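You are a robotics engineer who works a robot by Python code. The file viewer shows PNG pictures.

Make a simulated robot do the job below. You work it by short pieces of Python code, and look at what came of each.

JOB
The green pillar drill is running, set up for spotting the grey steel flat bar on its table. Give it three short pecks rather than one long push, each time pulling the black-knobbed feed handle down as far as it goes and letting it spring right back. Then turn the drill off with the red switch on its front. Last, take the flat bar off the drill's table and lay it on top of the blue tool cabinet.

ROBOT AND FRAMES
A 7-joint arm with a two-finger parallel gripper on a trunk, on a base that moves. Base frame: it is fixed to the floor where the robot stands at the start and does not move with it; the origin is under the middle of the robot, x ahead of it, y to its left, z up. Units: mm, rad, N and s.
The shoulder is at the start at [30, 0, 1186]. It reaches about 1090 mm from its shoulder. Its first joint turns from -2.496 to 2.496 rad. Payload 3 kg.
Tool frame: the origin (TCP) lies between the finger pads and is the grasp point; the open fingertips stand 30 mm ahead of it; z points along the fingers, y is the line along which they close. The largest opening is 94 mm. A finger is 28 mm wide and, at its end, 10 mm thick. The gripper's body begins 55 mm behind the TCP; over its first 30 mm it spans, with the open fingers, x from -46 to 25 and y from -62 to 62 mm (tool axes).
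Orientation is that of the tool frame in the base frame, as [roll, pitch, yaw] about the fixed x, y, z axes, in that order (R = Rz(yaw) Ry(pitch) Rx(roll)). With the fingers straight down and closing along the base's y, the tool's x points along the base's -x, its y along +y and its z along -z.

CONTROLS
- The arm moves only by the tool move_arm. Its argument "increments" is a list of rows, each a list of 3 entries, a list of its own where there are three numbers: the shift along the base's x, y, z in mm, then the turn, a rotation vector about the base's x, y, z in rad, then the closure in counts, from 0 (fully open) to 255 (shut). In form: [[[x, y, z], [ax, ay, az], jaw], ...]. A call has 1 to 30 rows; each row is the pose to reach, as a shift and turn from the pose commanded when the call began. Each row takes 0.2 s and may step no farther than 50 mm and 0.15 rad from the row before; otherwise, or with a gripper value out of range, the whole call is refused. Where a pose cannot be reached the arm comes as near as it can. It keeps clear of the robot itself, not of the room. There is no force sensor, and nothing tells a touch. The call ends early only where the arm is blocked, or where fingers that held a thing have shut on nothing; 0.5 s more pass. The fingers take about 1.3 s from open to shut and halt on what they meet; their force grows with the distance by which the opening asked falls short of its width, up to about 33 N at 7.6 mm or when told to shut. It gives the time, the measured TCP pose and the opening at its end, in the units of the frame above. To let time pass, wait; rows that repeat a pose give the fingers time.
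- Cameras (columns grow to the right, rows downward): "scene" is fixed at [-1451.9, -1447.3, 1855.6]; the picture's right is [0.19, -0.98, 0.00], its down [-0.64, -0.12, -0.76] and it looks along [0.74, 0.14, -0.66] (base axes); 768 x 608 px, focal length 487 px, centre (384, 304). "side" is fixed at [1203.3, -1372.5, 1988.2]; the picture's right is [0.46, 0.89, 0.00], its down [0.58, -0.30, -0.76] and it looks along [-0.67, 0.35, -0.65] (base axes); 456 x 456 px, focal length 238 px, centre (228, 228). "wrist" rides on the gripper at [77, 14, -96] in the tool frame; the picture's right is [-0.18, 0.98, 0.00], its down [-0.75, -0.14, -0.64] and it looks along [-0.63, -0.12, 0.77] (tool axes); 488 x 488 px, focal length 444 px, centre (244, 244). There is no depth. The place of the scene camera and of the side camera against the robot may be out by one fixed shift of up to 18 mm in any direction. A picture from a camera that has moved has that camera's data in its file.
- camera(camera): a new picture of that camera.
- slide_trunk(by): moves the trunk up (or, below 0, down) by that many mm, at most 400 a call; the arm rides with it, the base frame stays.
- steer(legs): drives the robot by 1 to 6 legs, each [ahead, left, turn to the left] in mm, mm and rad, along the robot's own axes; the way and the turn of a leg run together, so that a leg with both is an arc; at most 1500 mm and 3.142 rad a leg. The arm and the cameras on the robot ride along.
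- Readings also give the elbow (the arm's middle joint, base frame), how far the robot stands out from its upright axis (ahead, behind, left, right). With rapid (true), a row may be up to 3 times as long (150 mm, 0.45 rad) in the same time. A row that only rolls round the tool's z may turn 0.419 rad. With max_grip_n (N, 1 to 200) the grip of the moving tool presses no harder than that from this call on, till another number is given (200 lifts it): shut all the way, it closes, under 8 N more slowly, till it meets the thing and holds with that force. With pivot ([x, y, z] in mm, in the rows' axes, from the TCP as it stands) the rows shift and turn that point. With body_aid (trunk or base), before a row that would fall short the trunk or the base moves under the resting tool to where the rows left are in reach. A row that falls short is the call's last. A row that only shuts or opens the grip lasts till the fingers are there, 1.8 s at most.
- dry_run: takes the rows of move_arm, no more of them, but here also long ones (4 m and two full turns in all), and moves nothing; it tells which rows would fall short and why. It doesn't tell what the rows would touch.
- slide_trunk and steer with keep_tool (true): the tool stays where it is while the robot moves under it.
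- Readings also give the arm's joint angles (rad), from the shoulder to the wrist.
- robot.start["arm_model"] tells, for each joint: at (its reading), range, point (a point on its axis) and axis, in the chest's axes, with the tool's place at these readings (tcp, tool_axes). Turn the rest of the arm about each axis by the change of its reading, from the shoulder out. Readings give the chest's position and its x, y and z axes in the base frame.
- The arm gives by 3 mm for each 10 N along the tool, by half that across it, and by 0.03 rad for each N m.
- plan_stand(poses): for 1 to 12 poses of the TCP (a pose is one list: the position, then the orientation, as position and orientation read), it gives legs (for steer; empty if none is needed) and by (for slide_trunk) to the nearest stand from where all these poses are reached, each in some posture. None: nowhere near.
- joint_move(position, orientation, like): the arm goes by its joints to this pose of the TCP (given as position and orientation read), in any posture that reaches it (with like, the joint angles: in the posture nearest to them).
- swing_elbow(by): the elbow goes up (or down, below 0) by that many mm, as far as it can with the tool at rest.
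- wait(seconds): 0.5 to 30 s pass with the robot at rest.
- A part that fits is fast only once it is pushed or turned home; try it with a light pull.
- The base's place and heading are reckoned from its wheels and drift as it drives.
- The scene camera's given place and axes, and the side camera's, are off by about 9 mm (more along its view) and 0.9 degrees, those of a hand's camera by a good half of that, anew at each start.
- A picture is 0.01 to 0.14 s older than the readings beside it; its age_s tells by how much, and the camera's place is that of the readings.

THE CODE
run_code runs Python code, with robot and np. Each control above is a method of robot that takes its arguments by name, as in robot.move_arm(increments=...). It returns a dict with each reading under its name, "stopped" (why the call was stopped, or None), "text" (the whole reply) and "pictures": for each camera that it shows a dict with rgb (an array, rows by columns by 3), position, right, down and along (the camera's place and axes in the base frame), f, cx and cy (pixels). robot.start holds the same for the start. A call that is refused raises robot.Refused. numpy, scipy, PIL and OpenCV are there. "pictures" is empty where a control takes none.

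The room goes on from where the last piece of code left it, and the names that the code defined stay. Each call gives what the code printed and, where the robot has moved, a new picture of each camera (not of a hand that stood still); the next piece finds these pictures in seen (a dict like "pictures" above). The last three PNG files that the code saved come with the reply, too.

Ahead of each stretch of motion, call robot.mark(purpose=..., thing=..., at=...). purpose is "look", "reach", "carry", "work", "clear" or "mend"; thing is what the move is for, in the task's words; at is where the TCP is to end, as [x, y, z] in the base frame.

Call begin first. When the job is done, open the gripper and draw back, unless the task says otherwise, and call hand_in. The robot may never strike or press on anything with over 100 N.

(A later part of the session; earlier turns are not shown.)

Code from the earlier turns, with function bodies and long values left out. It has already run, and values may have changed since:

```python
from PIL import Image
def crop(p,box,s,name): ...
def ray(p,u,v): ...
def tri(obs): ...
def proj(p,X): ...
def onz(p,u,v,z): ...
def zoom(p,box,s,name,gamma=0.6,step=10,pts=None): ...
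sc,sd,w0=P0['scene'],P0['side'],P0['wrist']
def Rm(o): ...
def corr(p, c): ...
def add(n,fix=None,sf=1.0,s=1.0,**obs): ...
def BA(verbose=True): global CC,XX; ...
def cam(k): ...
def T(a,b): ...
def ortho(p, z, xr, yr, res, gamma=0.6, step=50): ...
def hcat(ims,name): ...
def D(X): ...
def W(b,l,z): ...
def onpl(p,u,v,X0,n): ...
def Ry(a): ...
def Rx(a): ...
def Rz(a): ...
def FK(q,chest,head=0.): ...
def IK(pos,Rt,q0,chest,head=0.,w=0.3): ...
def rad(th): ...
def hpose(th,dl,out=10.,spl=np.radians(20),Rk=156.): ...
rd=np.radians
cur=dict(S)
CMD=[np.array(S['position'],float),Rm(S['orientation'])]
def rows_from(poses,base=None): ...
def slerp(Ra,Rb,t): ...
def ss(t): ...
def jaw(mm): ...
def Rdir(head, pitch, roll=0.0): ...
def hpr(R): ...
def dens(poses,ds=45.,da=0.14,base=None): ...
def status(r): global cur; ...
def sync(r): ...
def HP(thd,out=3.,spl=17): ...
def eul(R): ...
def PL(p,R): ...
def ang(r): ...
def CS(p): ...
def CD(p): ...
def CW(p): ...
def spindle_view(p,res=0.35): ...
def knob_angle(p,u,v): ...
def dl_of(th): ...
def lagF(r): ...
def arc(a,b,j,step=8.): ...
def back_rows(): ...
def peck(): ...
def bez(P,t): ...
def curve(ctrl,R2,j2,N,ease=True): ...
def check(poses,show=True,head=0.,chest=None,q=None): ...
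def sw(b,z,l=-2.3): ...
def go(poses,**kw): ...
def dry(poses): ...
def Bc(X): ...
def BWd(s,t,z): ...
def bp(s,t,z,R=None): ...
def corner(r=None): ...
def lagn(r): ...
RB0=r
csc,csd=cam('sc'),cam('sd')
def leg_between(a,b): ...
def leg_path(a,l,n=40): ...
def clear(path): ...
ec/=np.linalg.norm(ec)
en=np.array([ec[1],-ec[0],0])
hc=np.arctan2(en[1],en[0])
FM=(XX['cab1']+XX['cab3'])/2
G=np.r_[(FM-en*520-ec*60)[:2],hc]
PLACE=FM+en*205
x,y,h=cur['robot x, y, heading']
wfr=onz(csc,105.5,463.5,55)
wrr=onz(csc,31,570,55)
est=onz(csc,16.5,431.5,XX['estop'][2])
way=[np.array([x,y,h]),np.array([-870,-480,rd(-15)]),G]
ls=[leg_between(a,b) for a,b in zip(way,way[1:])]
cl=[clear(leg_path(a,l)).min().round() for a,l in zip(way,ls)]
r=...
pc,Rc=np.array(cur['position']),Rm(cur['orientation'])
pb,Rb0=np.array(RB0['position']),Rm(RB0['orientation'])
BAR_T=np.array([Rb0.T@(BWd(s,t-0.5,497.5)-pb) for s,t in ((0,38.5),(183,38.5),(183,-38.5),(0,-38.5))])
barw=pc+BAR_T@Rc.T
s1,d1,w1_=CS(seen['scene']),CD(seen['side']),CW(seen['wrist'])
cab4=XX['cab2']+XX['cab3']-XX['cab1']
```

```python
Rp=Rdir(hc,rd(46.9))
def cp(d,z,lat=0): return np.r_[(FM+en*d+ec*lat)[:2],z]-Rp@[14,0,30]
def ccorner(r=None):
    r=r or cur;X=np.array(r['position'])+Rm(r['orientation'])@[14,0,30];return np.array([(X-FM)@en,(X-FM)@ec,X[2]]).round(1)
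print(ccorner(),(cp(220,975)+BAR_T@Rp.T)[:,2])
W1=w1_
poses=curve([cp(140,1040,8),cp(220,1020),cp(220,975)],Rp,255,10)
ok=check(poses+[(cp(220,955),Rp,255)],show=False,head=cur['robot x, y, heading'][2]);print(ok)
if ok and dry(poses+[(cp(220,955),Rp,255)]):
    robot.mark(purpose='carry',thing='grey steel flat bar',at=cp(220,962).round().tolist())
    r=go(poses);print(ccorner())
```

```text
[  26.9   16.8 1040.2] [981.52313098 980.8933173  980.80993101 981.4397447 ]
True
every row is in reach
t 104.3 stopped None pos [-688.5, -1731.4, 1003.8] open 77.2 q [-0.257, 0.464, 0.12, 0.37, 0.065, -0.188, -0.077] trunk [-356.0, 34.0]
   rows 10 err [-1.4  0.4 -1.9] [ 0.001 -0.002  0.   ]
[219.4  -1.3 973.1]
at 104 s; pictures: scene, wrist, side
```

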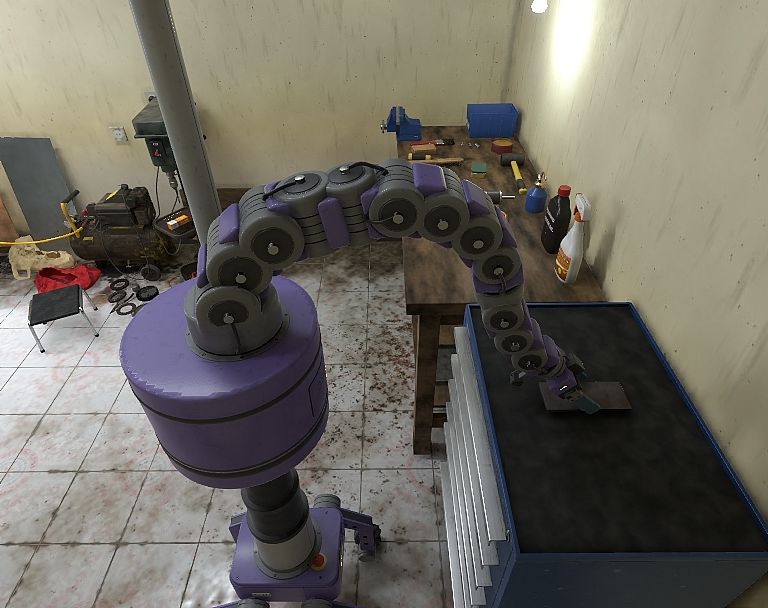

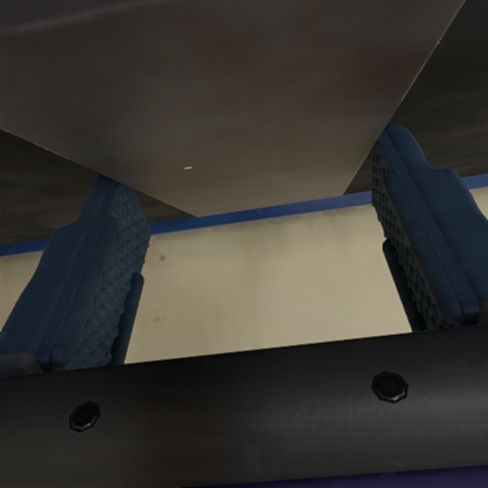

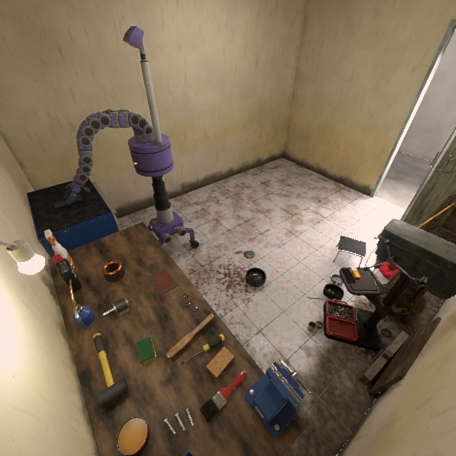

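```python
W2=CW(seen['wrist'])
def blue_span(p,u,v0,v1):
    c=p['rgb'][v0:v1,u-1:u+2].astype(float).mean(1);m=np.where(c[:,2]-c[:,0]>10)[0];return v0+m.min(),v0+m.max()+1
back=FM+en*444
for p,u,v0,v1 in ((W2,15,230,270),(W2,170,205,245),(W2,358,180,220),(W2,480,160,195),(W1,470,120,160),(W1,148,190,215)):
    a,b=blue_span(p,u,v0,v1);print(u,a,b,onpl(p,u+.5,a,back,en)[2].round(1),onpl(p,u+.5,b,back+en*9,en)[2].round(1))
```

```text
15 243 255 960.5 970.0
170 220 233 960.2 970.1
358 192 206 959.8 969.9
480 174 188 959.7 969.4
470 137 147 960.4 969.8
148 199 207 960.9 970.3
at 104 s; pictures: none, as the robot has not moved
```

```python
robot.mark(purpose='carry',thing='grey steel flat bar',at=cp(220,961).round().tolist())
r=go([(cp(220,z),Rp,255) for z in (969,964,960.5,958.5)]);print(ccorner())
```

```text
t 105.5 stopped None pos [-687.0, -1731.4, 991.6] open 77.2 q [-0.257, 0.478, 0.117, 0.361, 0.061, -0.19, -0.061] trunk [-356.0, 34.0]
   rows 4 err [0.1 0.4 2.4] [-0.003 -0.002 -0.001]
[219.8   0.2 960.9]
at 105 s; pictures: scene, wrist, side
```

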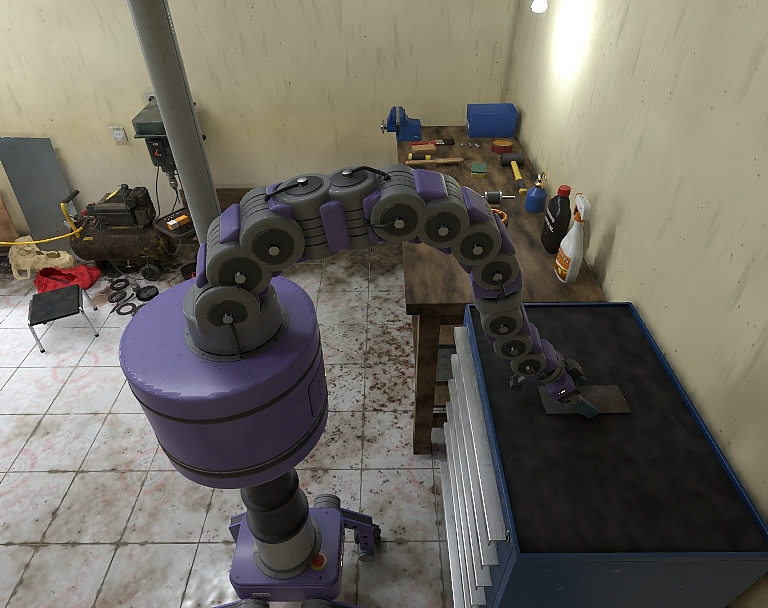

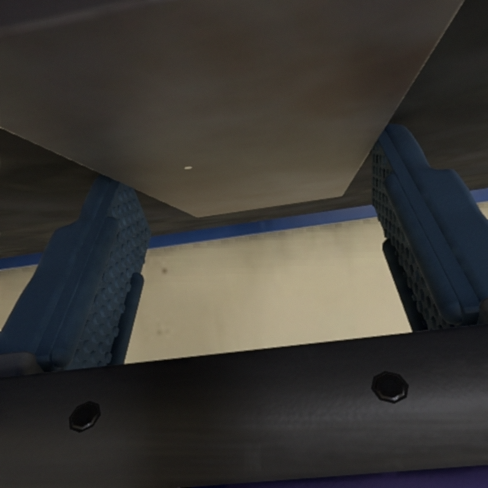

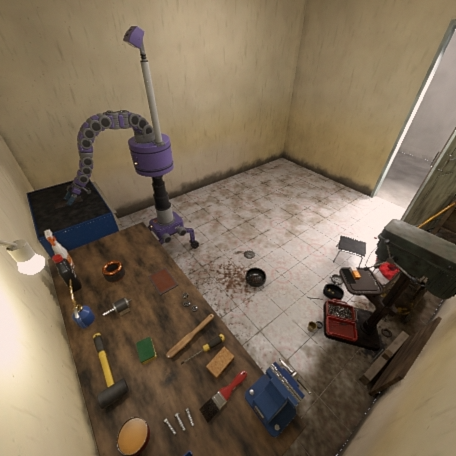

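```python
end=cp(95,1110)
robot.mark(purpose='clear',thing='grey steel flat bar',at=end.round().tolist())
poses=[(CMD[0],Rp,0)]+[(cp(d,z),Rp,0) for d,z in ((219,968),(213,990),(194,1020),(166,1050),(135,1078),(108,1100),(95,1110))]
if check(poses,show=False,head=cur['robot x, y, heading'][2]): r=go(poses)
f=CS(robot.camera(camera='scene')['pictures']['scene'])
zoom(f,(460,300,720,480),4,'a.png',step=20)
def cr(p,box,s): return Image.fromarray(((p['rgb']/255.)**.6*255).astype(np.uint8)).crop(box).resize(((box[2]-box[0])*s,(box[3]-box[1])*s),Image.LANCZOS)
g=robot.camera(camera='side')['pictures']['side']
hcat([cr(sc,(125,110,220,245),6),cr(f,(125,110,220,245),6)],'b.png')
hcat([cr(sd,(235,225,430,345),4),cr(g,(235,225,430,345),4)],'c.png')
```

```text
t 107.9 stopped None pos [-708.1, -1610.1, 1141.8] open 93.4 q [-0.197, 0.286, 0.11, 0.567, 0.154, -0.276, -0.194] trunk [-356.0, 34.0]
   rows 8 err [ 1.4 -1.3  1.1] [ 0.003 -0.001 -0.002]
at 108 s; pictures: scene, wrist, side, a.png, b.png, c.png
```

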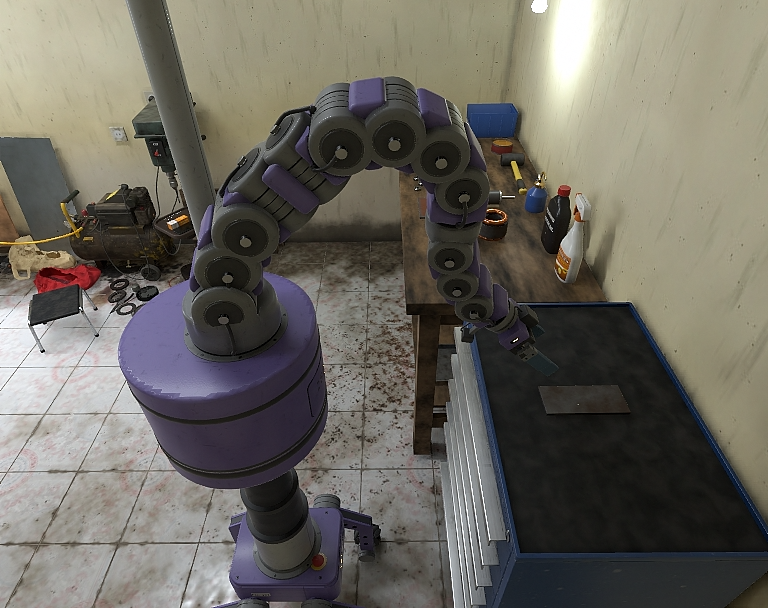

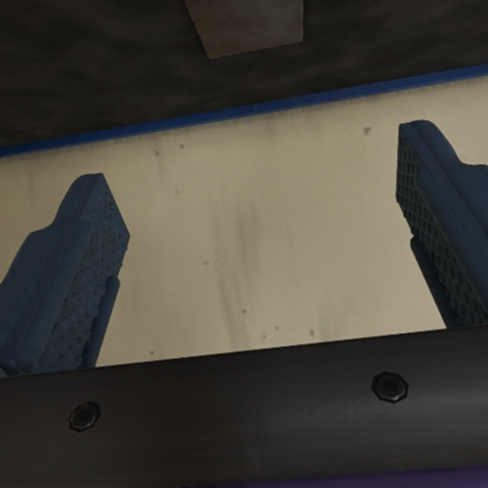

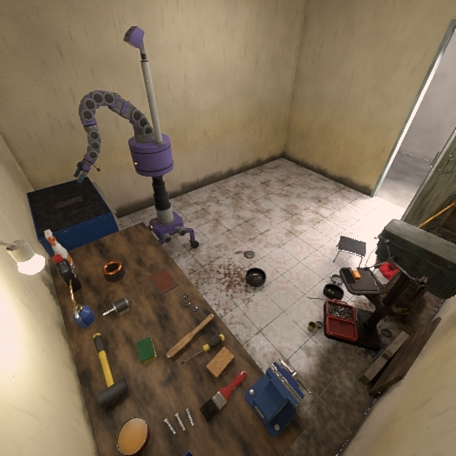

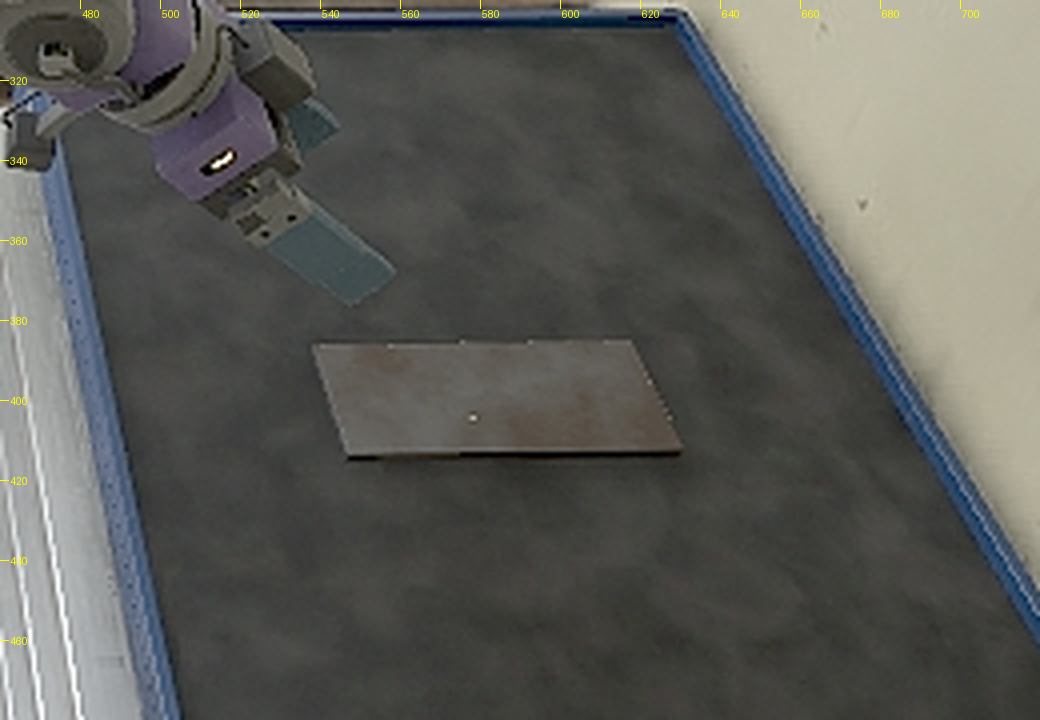

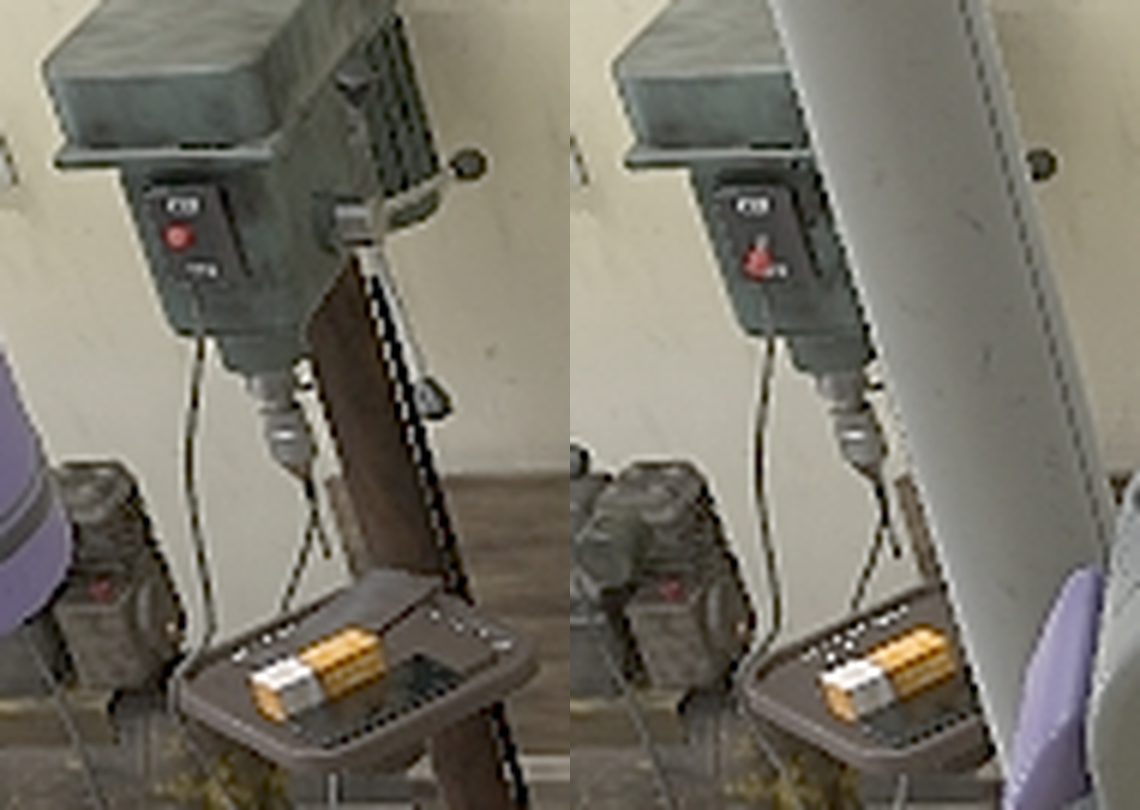

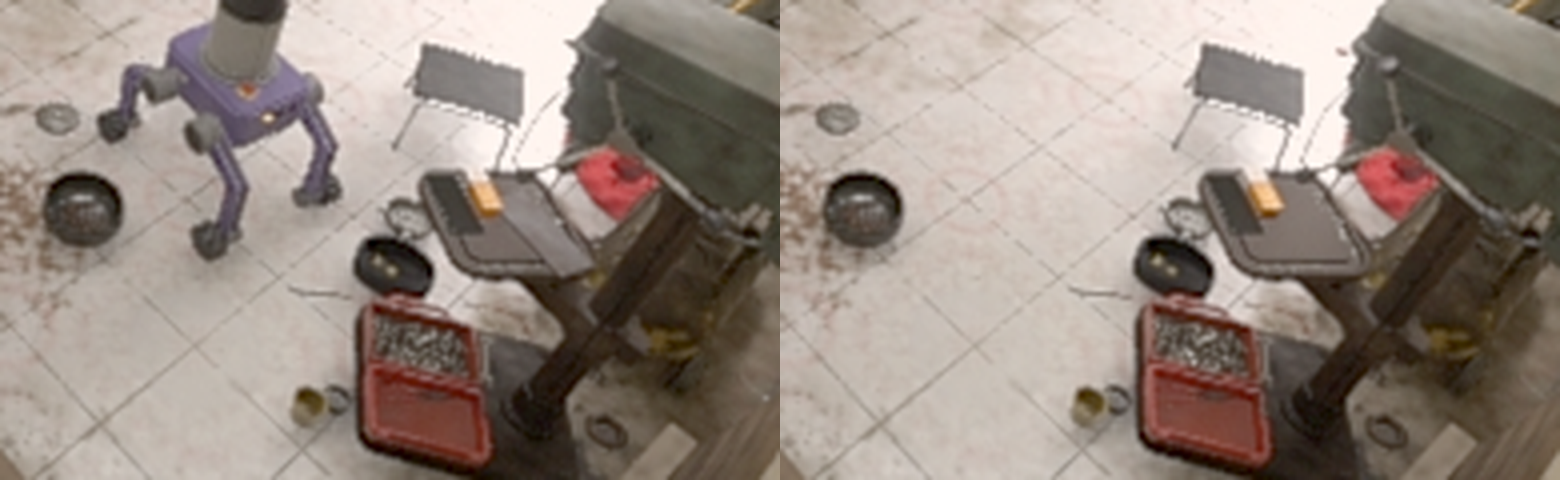

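Request:
hand_in()

```text
Handed in.
```

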